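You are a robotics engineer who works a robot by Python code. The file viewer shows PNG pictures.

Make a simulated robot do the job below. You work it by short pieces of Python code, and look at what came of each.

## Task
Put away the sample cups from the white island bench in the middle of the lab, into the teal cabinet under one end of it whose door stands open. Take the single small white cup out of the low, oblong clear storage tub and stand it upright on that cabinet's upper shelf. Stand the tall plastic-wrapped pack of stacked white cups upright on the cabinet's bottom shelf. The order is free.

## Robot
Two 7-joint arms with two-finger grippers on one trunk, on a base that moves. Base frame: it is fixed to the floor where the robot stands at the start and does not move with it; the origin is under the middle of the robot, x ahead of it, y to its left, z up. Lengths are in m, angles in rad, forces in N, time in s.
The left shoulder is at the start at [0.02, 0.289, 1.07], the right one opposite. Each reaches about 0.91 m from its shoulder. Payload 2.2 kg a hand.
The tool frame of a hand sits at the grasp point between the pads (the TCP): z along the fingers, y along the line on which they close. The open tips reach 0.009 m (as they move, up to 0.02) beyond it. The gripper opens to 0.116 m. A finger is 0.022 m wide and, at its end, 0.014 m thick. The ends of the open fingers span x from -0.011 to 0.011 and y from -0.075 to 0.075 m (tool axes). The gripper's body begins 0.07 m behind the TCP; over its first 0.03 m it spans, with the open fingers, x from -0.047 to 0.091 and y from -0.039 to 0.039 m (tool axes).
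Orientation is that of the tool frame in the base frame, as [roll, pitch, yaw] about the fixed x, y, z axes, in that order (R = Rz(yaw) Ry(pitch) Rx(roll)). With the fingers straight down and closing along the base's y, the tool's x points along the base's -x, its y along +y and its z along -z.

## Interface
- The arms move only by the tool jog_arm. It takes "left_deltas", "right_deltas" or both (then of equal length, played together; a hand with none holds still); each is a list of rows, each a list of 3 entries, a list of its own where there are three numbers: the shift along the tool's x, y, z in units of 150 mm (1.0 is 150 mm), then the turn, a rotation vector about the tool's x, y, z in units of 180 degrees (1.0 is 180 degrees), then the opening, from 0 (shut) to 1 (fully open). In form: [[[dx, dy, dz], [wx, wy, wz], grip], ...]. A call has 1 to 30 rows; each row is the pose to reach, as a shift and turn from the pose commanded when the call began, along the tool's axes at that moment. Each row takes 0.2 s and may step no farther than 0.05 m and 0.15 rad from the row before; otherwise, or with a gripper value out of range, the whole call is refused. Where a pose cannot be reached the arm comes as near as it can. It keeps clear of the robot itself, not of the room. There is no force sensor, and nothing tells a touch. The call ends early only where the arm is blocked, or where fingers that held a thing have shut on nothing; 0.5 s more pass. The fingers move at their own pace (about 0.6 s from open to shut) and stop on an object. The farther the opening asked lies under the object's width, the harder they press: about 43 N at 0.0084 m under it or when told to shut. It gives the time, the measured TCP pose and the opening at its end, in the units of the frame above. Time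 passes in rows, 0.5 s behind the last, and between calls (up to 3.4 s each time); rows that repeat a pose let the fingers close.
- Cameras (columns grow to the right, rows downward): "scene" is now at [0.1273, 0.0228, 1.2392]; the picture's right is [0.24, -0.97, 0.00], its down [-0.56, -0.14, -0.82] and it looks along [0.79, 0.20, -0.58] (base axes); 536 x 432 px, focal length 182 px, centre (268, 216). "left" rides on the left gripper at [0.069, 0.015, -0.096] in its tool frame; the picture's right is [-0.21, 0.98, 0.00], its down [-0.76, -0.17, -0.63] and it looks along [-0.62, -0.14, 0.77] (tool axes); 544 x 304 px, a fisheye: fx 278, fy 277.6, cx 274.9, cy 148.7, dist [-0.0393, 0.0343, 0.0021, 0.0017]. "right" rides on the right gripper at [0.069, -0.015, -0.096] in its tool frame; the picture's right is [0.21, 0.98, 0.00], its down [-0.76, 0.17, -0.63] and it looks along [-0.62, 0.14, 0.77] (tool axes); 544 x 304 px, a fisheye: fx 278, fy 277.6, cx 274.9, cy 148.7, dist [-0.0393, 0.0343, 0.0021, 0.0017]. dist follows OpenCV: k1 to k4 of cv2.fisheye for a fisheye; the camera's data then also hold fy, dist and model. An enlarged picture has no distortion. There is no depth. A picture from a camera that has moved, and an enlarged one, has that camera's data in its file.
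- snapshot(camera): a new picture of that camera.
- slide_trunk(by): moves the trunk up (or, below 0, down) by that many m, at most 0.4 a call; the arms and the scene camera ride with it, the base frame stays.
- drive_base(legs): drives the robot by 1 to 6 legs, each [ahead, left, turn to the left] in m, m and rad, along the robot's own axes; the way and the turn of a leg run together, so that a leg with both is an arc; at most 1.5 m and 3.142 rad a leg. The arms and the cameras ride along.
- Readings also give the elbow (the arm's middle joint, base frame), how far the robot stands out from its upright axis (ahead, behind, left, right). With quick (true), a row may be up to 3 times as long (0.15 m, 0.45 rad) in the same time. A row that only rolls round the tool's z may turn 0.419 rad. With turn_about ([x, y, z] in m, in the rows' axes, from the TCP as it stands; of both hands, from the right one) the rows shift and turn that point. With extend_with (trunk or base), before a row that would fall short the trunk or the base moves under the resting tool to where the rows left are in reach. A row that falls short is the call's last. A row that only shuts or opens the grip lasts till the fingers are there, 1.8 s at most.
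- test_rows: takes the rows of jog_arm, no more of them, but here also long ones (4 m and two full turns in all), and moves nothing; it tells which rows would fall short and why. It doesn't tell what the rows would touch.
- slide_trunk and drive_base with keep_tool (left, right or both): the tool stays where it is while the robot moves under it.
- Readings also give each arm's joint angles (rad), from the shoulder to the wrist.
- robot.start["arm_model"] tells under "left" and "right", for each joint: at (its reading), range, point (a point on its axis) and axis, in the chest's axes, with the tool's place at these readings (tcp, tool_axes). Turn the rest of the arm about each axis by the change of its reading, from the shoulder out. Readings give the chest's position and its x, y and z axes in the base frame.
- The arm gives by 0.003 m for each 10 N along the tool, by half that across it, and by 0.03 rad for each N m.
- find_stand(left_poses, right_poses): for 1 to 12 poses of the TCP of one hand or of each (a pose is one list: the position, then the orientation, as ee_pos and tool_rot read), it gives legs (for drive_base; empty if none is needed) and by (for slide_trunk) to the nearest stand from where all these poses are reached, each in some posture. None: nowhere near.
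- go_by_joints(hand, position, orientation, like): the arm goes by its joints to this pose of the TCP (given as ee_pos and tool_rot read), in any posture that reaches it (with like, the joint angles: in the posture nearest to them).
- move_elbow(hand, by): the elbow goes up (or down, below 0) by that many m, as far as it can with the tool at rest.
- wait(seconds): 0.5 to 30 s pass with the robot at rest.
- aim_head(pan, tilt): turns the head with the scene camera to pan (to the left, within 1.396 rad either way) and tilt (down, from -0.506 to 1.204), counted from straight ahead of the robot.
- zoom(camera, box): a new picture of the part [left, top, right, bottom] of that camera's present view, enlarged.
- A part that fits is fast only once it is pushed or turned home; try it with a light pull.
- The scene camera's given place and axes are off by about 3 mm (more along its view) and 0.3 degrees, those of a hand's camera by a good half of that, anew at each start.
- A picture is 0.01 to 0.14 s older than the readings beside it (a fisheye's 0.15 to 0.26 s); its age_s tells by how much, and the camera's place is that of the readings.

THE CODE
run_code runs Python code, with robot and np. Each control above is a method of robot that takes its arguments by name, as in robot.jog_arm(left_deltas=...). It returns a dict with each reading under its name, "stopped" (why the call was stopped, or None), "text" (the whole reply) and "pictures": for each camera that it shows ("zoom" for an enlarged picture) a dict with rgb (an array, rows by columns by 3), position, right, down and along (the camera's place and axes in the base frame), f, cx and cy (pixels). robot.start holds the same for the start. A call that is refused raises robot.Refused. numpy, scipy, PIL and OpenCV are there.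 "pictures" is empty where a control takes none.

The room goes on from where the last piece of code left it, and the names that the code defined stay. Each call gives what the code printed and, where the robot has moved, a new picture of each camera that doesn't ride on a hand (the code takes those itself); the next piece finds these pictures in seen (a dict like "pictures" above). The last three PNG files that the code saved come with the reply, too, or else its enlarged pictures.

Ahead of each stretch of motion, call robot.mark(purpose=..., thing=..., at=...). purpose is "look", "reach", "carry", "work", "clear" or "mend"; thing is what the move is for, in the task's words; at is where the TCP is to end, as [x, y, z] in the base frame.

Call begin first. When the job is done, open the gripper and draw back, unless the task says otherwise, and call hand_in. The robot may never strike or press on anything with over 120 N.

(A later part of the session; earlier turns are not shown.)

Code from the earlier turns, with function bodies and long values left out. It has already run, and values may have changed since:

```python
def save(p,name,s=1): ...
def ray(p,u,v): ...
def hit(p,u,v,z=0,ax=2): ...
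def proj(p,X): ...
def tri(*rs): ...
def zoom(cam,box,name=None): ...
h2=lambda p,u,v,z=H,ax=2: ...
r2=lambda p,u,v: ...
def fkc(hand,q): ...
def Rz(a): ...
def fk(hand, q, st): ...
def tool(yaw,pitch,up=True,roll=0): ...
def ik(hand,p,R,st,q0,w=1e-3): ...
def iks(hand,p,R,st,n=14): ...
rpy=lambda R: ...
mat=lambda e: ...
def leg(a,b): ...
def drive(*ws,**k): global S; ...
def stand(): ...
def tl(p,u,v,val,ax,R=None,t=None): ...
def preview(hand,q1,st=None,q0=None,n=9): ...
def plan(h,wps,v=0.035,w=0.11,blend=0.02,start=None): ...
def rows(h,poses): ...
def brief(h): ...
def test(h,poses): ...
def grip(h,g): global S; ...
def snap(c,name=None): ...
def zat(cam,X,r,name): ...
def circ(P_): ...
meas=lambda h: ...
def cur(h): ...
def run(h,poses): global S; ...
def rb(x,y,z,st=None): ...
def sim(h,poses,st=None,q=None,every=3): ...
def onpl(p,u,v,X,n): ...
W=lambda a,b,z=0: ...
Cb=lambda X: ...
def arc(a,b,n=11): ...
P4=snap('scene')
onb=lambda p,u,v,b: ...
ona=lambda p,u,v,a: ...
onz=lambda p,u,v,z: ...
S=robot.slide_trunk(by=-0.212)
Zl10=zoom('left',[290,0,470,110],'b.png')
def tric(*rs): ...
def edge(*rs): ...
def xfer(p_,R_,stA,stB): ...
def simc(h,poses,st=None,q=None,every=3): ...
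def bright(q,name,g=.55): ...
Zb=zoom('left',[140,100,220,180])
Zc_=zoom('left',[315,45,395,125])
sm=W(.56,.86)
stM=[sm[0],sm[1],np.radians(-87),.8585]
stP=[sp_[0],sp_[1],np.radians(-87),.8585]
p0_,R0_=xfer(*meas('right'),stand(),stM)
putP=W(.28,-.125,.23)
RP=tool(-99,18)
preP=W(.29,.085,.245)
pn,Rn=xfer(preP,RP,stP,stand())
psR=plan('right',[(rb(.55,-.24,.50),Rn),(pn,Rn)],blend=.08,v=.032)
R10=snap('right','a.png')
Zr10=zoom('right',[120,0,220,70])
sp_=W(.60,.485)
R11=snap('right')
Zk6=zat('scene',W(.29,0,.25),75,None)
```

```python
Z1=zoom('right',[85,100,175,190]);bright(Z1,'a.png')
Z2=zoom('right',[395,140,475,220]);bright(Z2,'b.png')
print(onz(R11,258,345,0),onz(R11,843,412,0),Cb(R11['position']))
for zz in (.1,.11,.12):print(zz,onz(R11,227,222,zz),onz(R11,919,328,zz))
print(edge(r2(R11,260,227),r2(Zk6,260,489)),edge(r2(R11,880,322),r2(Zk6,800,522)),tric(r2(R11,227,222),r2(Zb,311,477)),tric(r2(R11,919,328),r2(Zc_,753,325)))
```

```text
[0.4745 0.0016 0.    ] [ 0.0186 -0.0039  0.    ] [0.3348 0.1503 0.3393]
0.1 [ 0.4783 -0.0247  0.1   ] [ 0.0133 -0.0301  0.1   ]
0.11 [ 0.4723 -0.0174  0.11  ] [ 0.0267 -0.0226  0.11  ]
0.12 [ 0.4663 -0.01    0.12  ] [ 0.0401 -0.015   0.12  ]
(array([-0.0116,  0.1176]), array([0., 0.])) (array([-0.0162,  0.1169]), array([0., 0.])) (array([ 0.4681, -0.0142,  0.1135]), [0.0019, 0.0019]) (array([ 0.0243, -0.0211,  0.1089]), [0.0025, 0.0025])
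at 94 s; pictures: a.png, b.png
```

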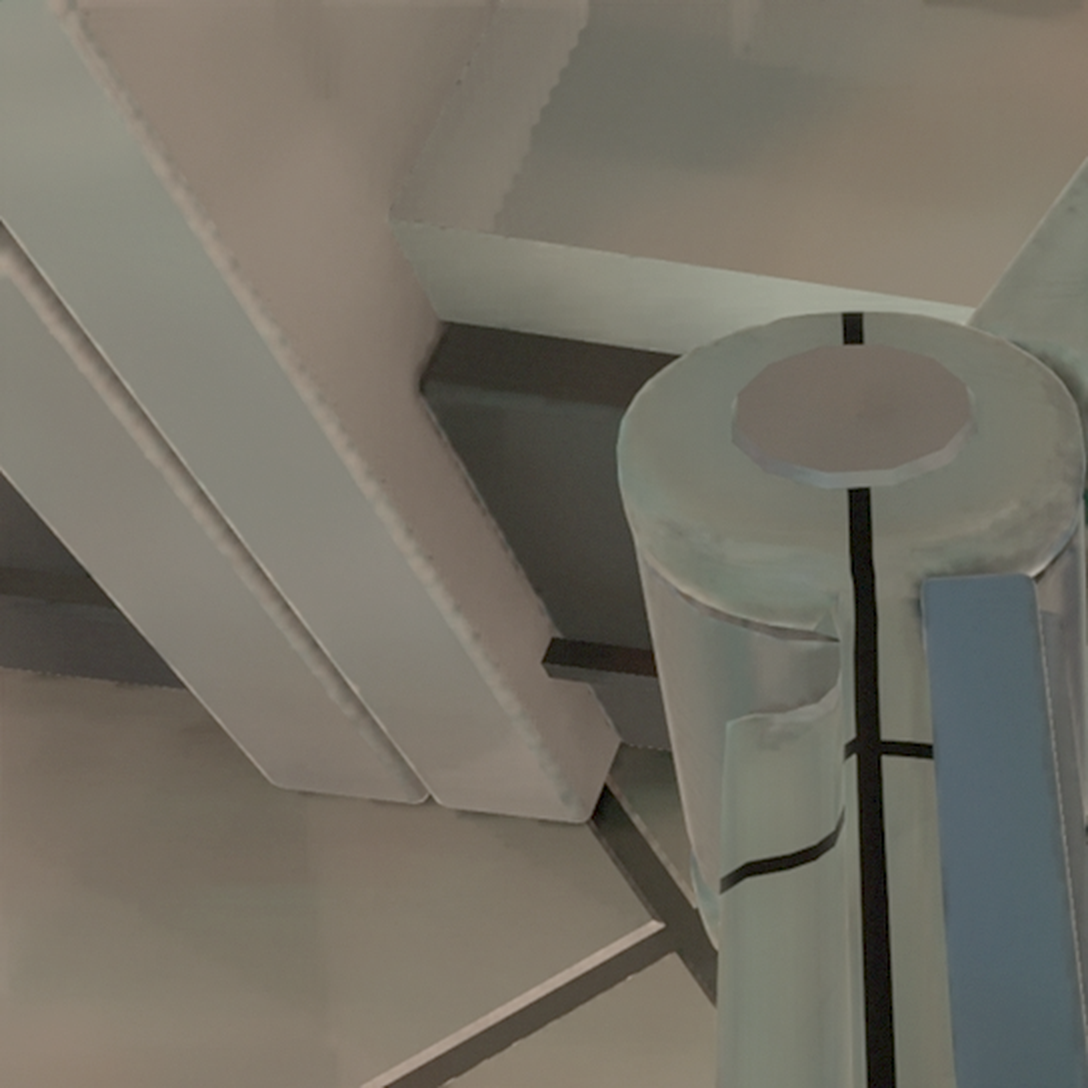

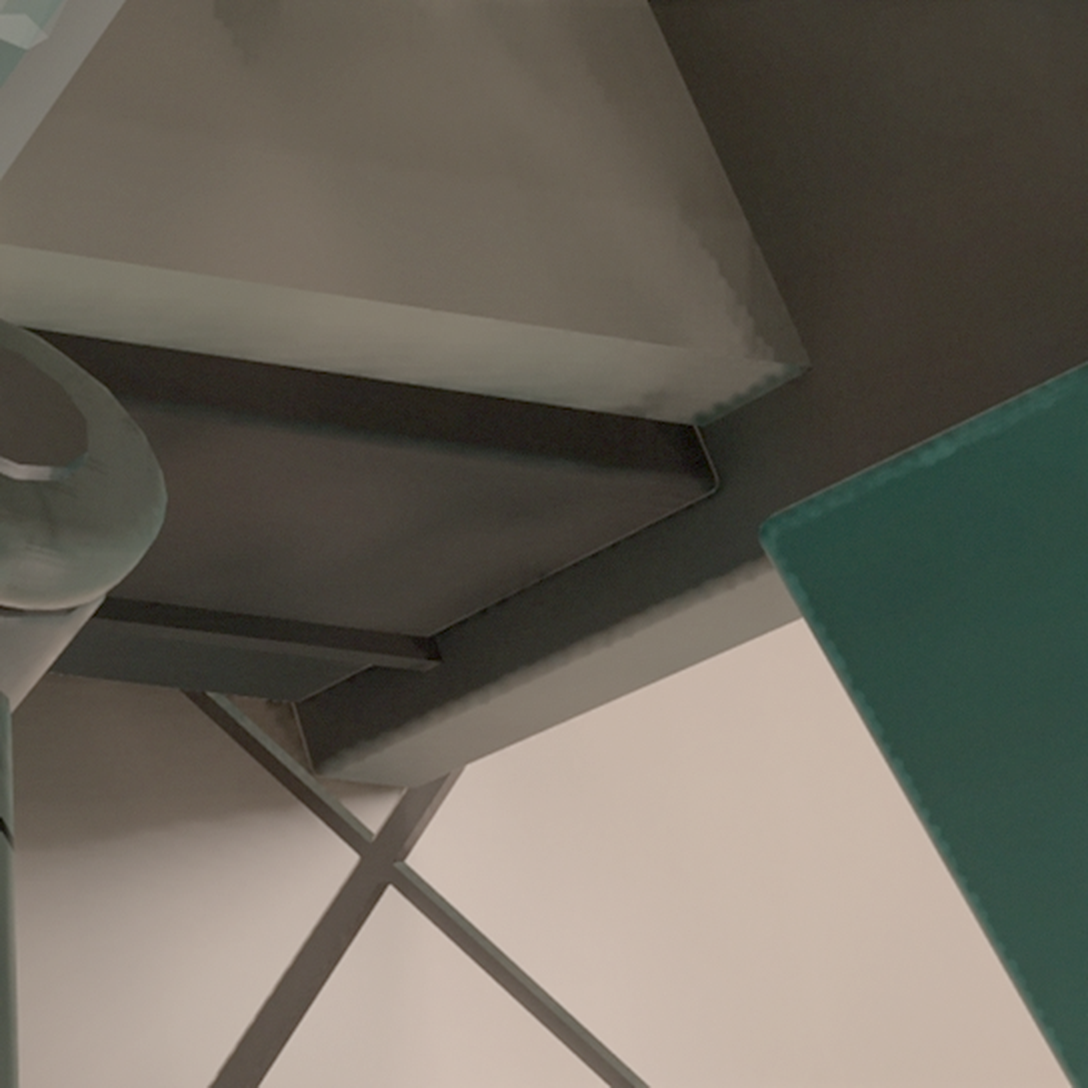

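```python
f1=onz(Z1,620,743,0);f2=onz(Z2,295,703,0);print(f1,f2,np.linalg.norm(f1-f2))
for zz in (.104,.107,.11):
    a_,b_=onz(Z1,388,218,zz),onz(Z2,810,368,zz);print(zz,a_,b_,np.linalg.norm(a_-b_))
print('tile',onz(Z1,668,936,0),onz(Z2,381,862,0),np.linalg.norm(onz(Z1,668,936,0)-onz(Z2,381,862,0)),np.linalg.norm(onz(Zk6,205,588,0)-onz(Zk6,803,627,0)),np.linalg.norm(onz(Zl10,179,552,0)-onz(Zl10,697,329,0)))
print(tric(r2(Z1,668,936),r2(Zr10,719,486)))
RP=tool(-98,18.1)
ps=plan('right',[(W(.305,-.125,.244),RP)],v=.011);simc('right',ps,every=5);test('right',ps+plan('right',[(W(.305,-.125,.228),RP)],start=ps[-1][:2]))
```

```text
[ 0.4745 -0.0094  0.    ] [ 0.0207 -0.0138  0.    ] 0.45378860434871043
0.104 [ 0.4766 -0.0208  0.104 ] [ 0.0167 -0.0254  0.104 ] 0.4598688238698515
0.107 [ 0.4747 -0.0186  0.107 ] [ 0.0208 -0.0231  0.107 ] 0.45400564294503387
0.11 [ 0.4729 -0.0164  0.11  ] [ 0.0248 -0.0209  0.11  ] 0.4481424620202164
tile [0.4585 0.0191 0.    ] [0.0128 0.0132 0.    ] 0.44572406698934686 0.4398951550291853 0.4395486691994088
(array([0.4548, 0.022 , 0.0074]), [0.0009, 0.0009])
0 [0.32 0.08 0.24] [ 0.77  0.5   0.63  1.44 -0.49  1.68  2.75] 0.0 elb [0.2  0.17 0.61] wr [0.321 0.275 0.309]
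5 [0.31 0.03 0.24] [ 0.82  0.5   0.64  1.37 -0.47  1.57  2.76] 0.0 elb [0.21 0.16 0.62] wr [0.317 0.224 0.309]
10 [ 0.31 -0.03  0.24] [ 0.87  0.49  0.65  1.27 -0.45  1.43  2.78] 0.0 elb [0.21 0.15 0.63] wr [0.314 0.17  0.309]
15 [ 0.31 -0.08  0.24] [ 0.89  0.47  0.66  1.14 -0.43  1.29  2.81] 0.0 elb [0.22 0.14 0.63] wr [0.311 0.116 0.309]
20 [ 0.3  -0.13  0.24] [ 0.9   0.44  0.67  0.99 -0.42  1.16  2.84] 0.0 elb [0.23 0.14 0.63] wr [0.308 0.072 0.309]
24 every row is in reach
at 94 s; pictures: scene
```

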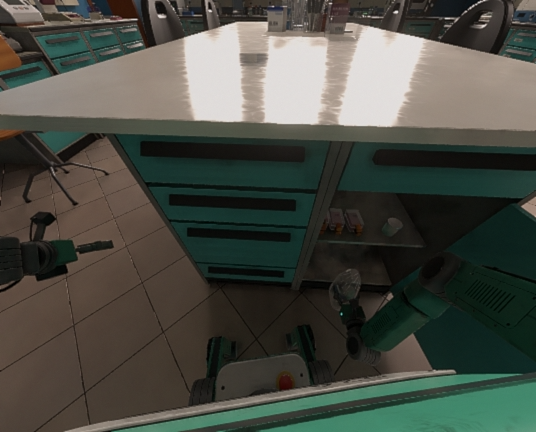

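```python
putP=W(.305,-.125,.2305)
robot.mark(purpose='carry',thing='plastic-wrapped pack of stacked white cups',at=putP.tolist())
ps=plan('right',[(W(.305,-.123,.2435),RP)],v=.010)
ps+=plan('right',[(putP,RP)],v=.004,start=ps[-1][:2]);print(len(ps))
run('right',ps);print(Cb(S['right_ee_pos']),Cb(S['right_elbow']))
R12=snap('right');bright(R12,'b.png')
Zk7=zat('scene',W(.29,-.05,.25),65,None);bright(Zk7,'c.png')
```

```text
29
stopped None t 100.5
{'right_ee_pos': [1.1521, 0.6905, 0.2325], 'right_tool_rot': [3.136, -1.258, -1.708], 'right_grip_width': 0.0541, 'right_joint angles': [0.86, 0.412, 0.684, 0.904, -0.429, 1.136, 2.871], 'right_elbow': [1.1259, 0.9675, 0.6183], "right joints allow a turn about the tool's z of": [0.175, -6.283], 'trunk travel left (down, up)': [-0.004, 0.486], 'chest position': [1.5257, 1.2557, 0.8597]}
err [-0.0008 -0.0003  0.002 ] [-0.0028  0.0021 -0.0029]
[ 0.3042 -0.1254  0.2325] [0.2435 0.1462 0.6183]
at 100 s; pictures: scene, b.png, c.png
```

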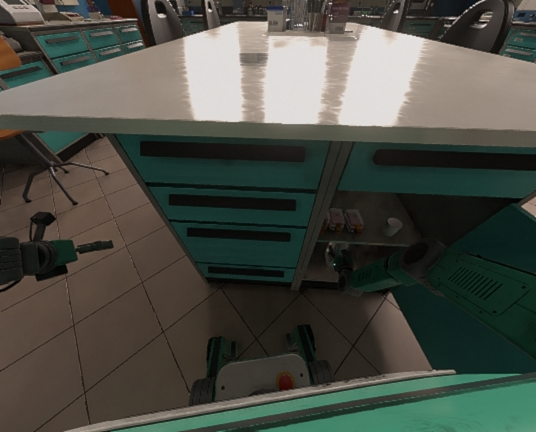

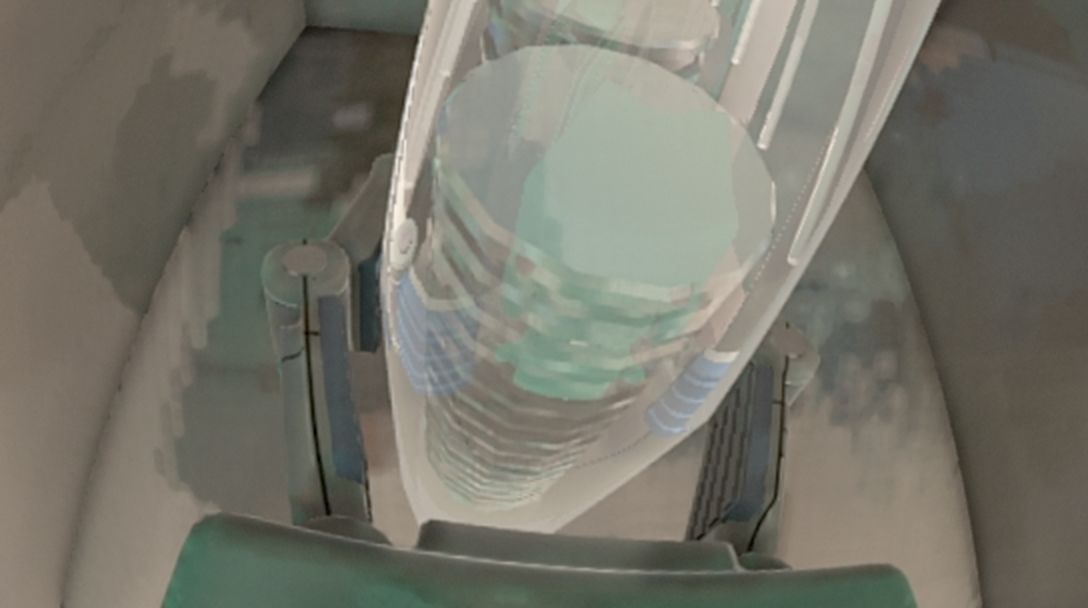

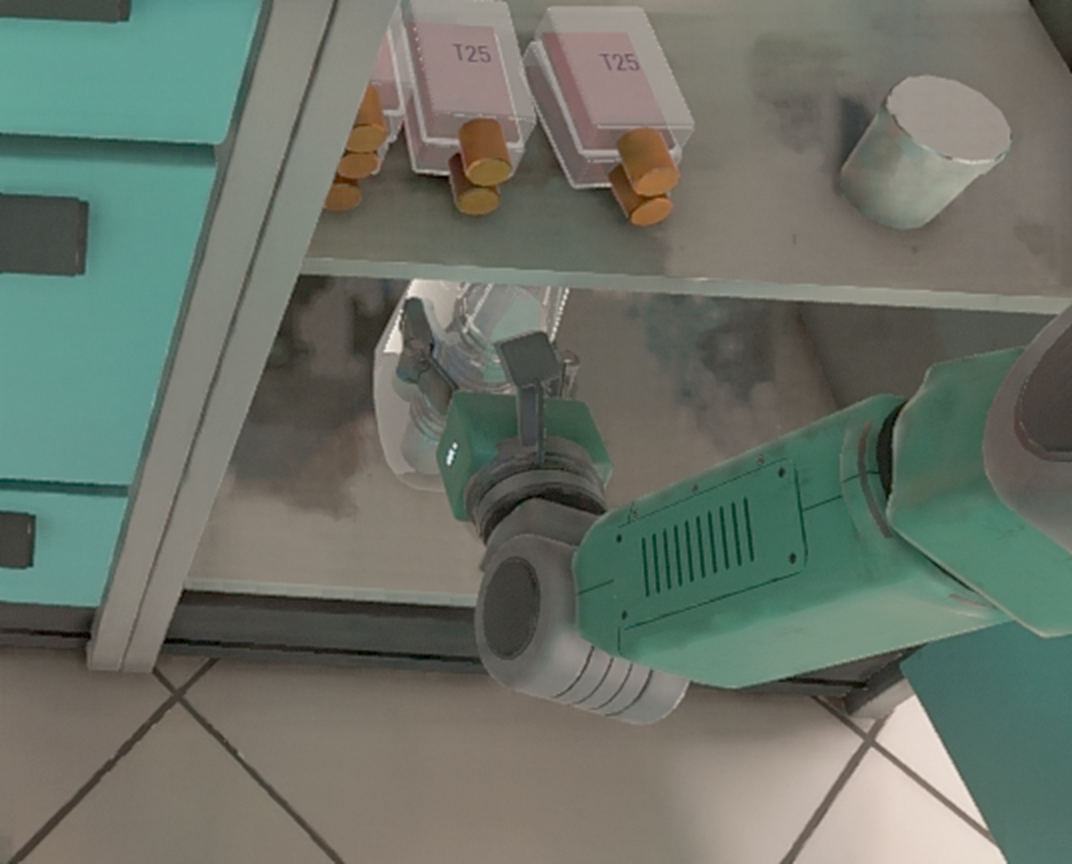

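```python
outP=W(.315,.10,.275)
robot.mark(purpose='clear',thing='plastic-wrapped pack of stacked white cups',at=outP.tolist())
grip('right',1.0)
R13=snap('right');bright(R13,'b.png')
Zk8=zat('scene',W(.29,-.05,.25),65,None);bright(Zk8,'c.png')
```

```text
stopped None t 101.4
{'right_ee_pos': [1.1519, 0.6907, 0.231], 'right_tool_rot': [3.127, -1.254, -1.704], 'right_grip_width': 0.1144, 'right_joint angles': [0.86, 0.412, 0.684, 0.904, -0.426, 1.131, 2.868], 'right_elbow': [1.1268, 0.9703, 0.6231], "right joints allow a turn about the tool's z of": [0.175, -6.283], 'trunk travel left (down, up)': [-0.004, 0.486], 'chest position': [1.5258, 1.2558, 0.8597]}
at 101 s; pictures: scene, b.png, c.png
```

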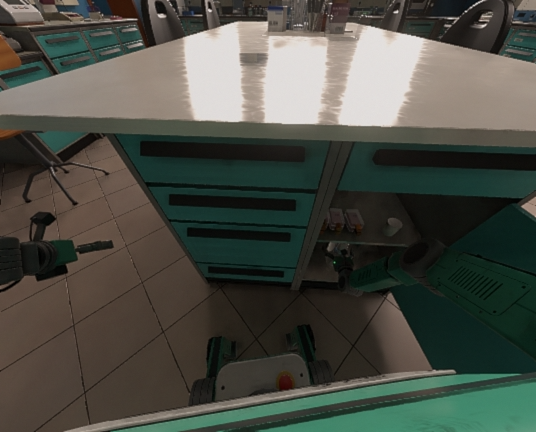

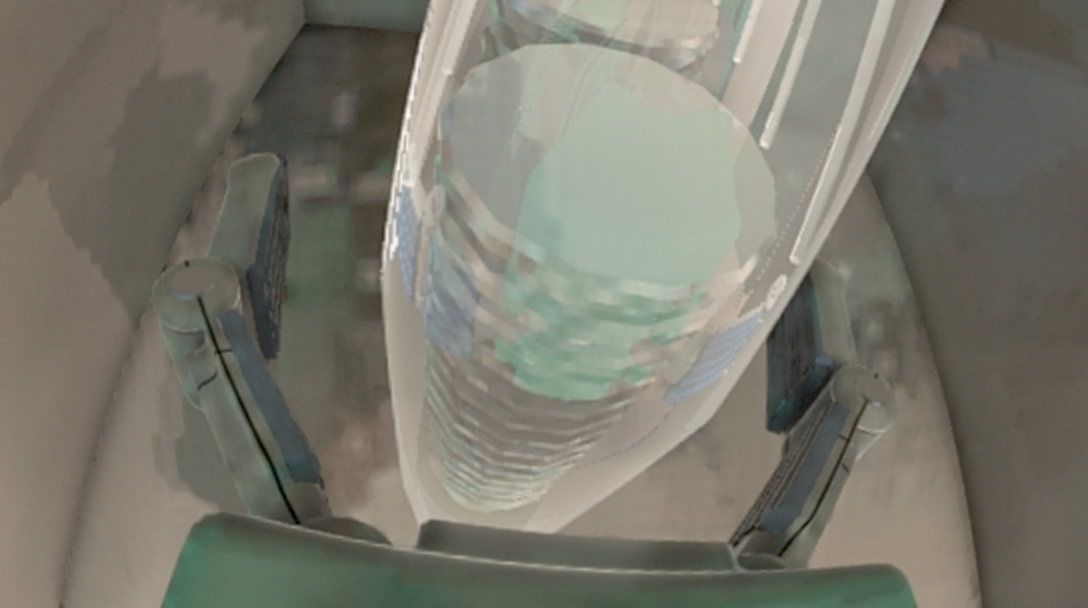

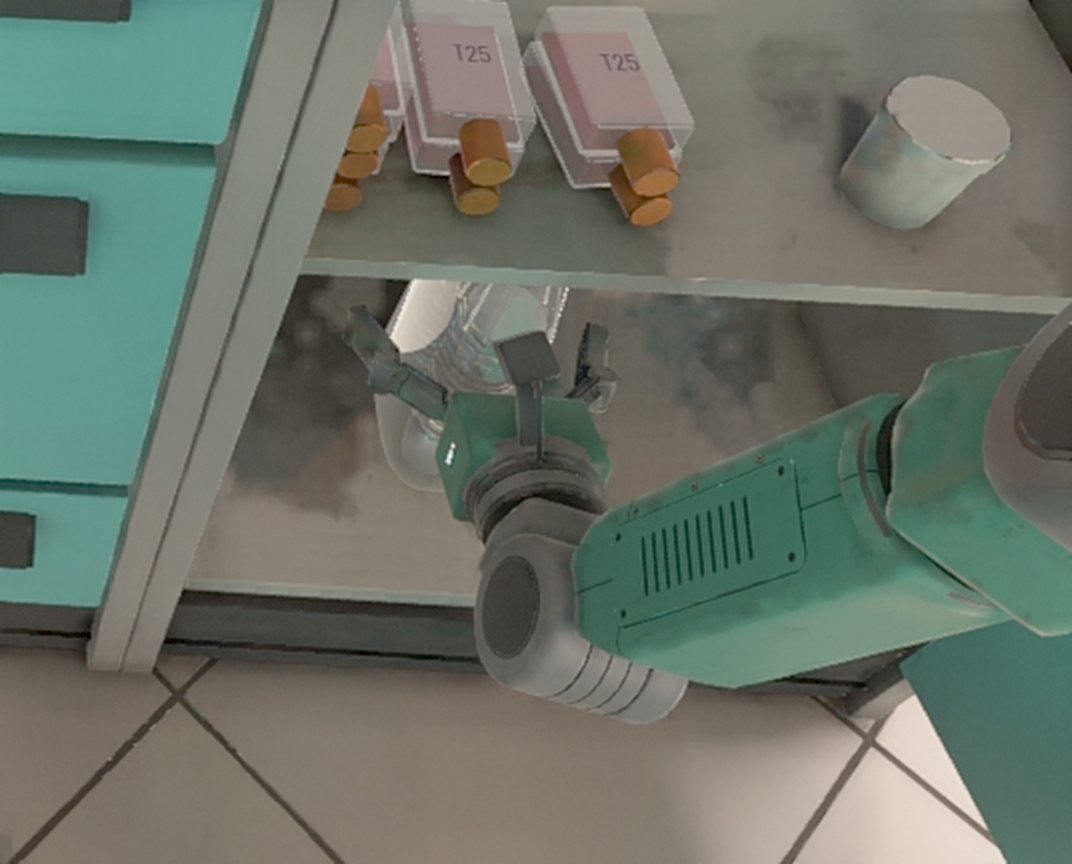

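```python
ps=plan('right',[(W(.306,-.03,.234),RP)],v=.011)[:-2]
ps+=plan('right',[(outP,RP)],v=.024,start=ps[-1][:2])
run('right',ps);print(Cb(S['right_ee_pos']),Cb(S['right_elbow']))
R14=snap('right');bright(R14,'b.png')
Zk9=zat('scene',W(.27,-.05,.28),70,None);bright(Zk9,'c.png')
P9=snap('scene');print('door top hinge',proj(P9,W(.056,.017,.695)))
```

```text
stopped None t 105.5
{'right_ee_pos': [1.1897, 0.9118, 0.2749], 'right_tool_rot': [3.126, -1.252, -1.701], 'right_grip_width': 0.1144, 'right_joint angles': [0.77, 0.609, 0.695, 1.606, -0.583, 1.735, 2.648], 'right_elbow': [1.0592, 1.0068, 0.6237], "right joints allow a turn about the tool's z of": [0.524, -4.887], 'trunk travel left (down, up)': [-0.004, 0.486], 'chest position': [1.5257, 1.2563, 0.8601]}
err [-0.0013 -0.0009 -0.0001] [ 0.0035  0.0044 -0.0054]
[0.3138 0.0989 0.2749] [0.1724 0.1768 0.6237]
door top hinge [509.7671 206.5787]
at 105 s; pictures: scene, b.png, c.png
```

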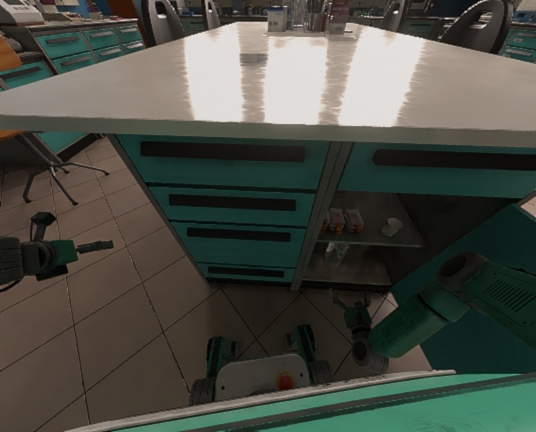

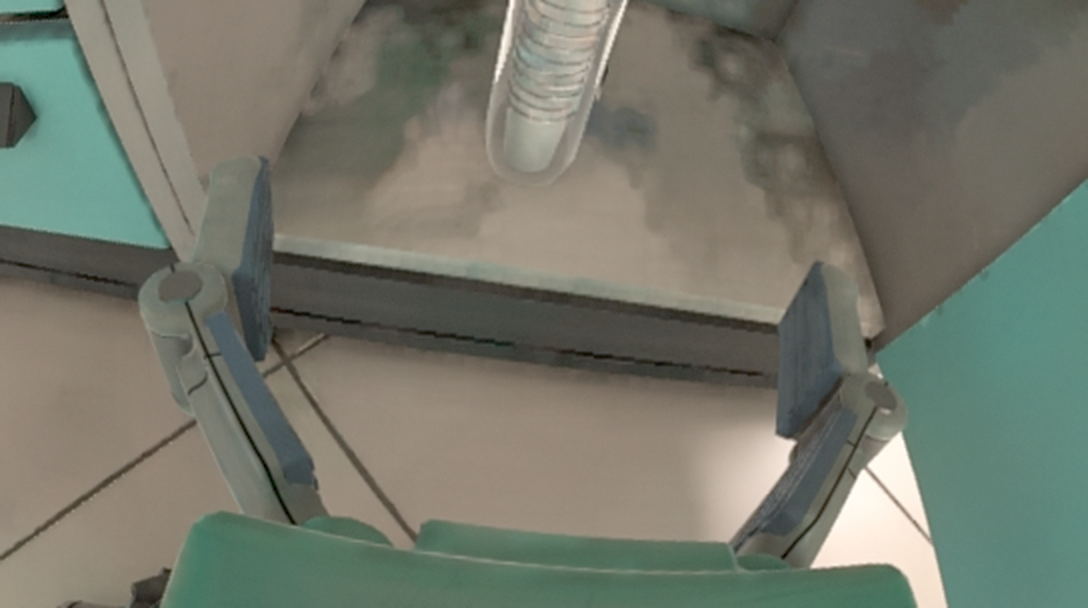

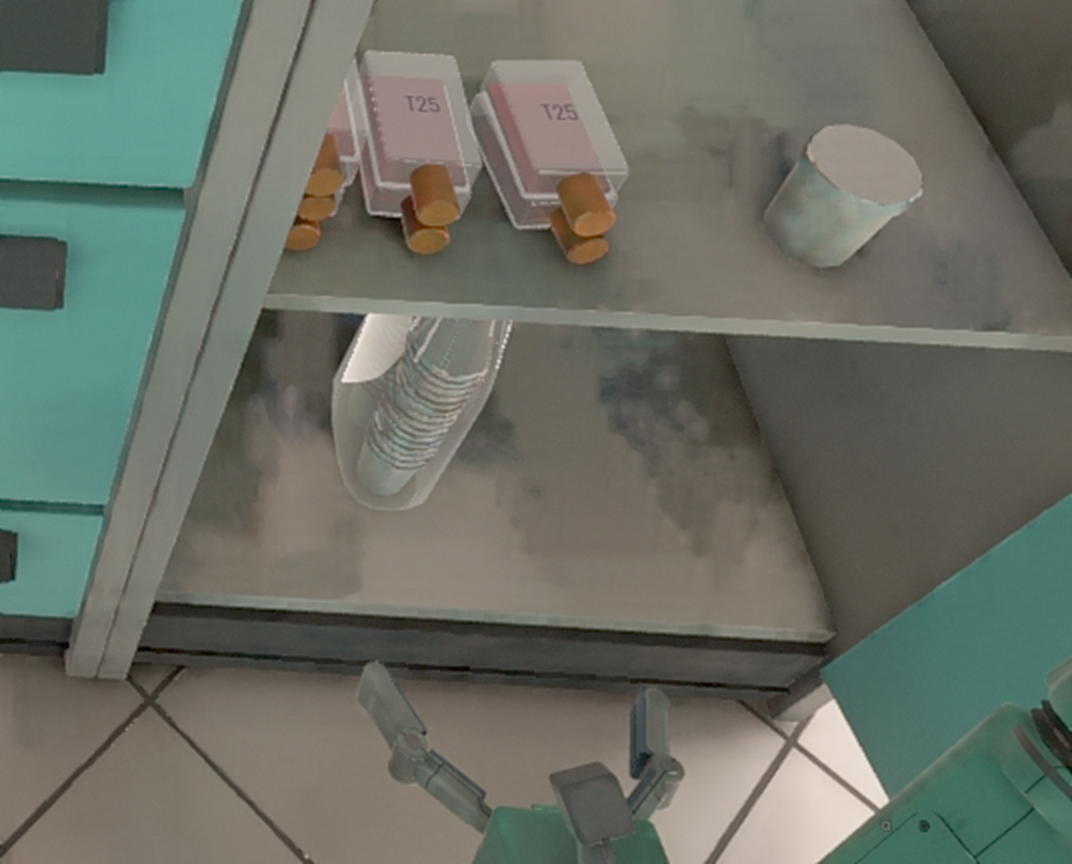

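```python
print('pack near end',onz(R14,525,185,.109),onz(Zk9,385,510,.109),'cup top',onz(Zk9,864,165,.461),'cup base',onz(Zk9,812,232,.40))
d_=onz(Zk9,885,806,.115)-onz(Zk9,821,672,.115);print('door angle now',np.degrees(np.arctan2(d_[1],d_[0])),'before',np.degrees(np.arctan2(.4387-.0172,-.0229-.0557)))
```

```text
pack near end [ 0.3045 -0.0874  0.109 ] [ 0.3091 -0.0826  0.109 ] cup top [ 0.1574 -0.1139  0.461 ] cup base [ 0.1524 -0.117   0.4   ]
door angle now 96.93708253822615 before 100.56301457730186
at 105 s; pictures: none, as the robot has not moved
```

```python
for P_,a_,b_ in ((R10,(772,55),(970,426)),(R11,(915,360),(975,605)),(R14,(876,358),(946,605))):
    d_=onz(P_,*b_,.115)-onz(P_,*a_,.115);print(np.degrees(np.arctan2(d_[1],d_[0])),onz(P_,*b_,.115))
```

```text
101.31508376132348 [-0.0337  0.439   0.115 ]
95.43534501386515 [0.033  0.1701 0.115 ]
100.06225118077413 [0.0174 0.1866 0.115 ]
at 105 s; pictures: none, as the robot has not moved
```

Request:
hand_in()

```text
Handed in.
```

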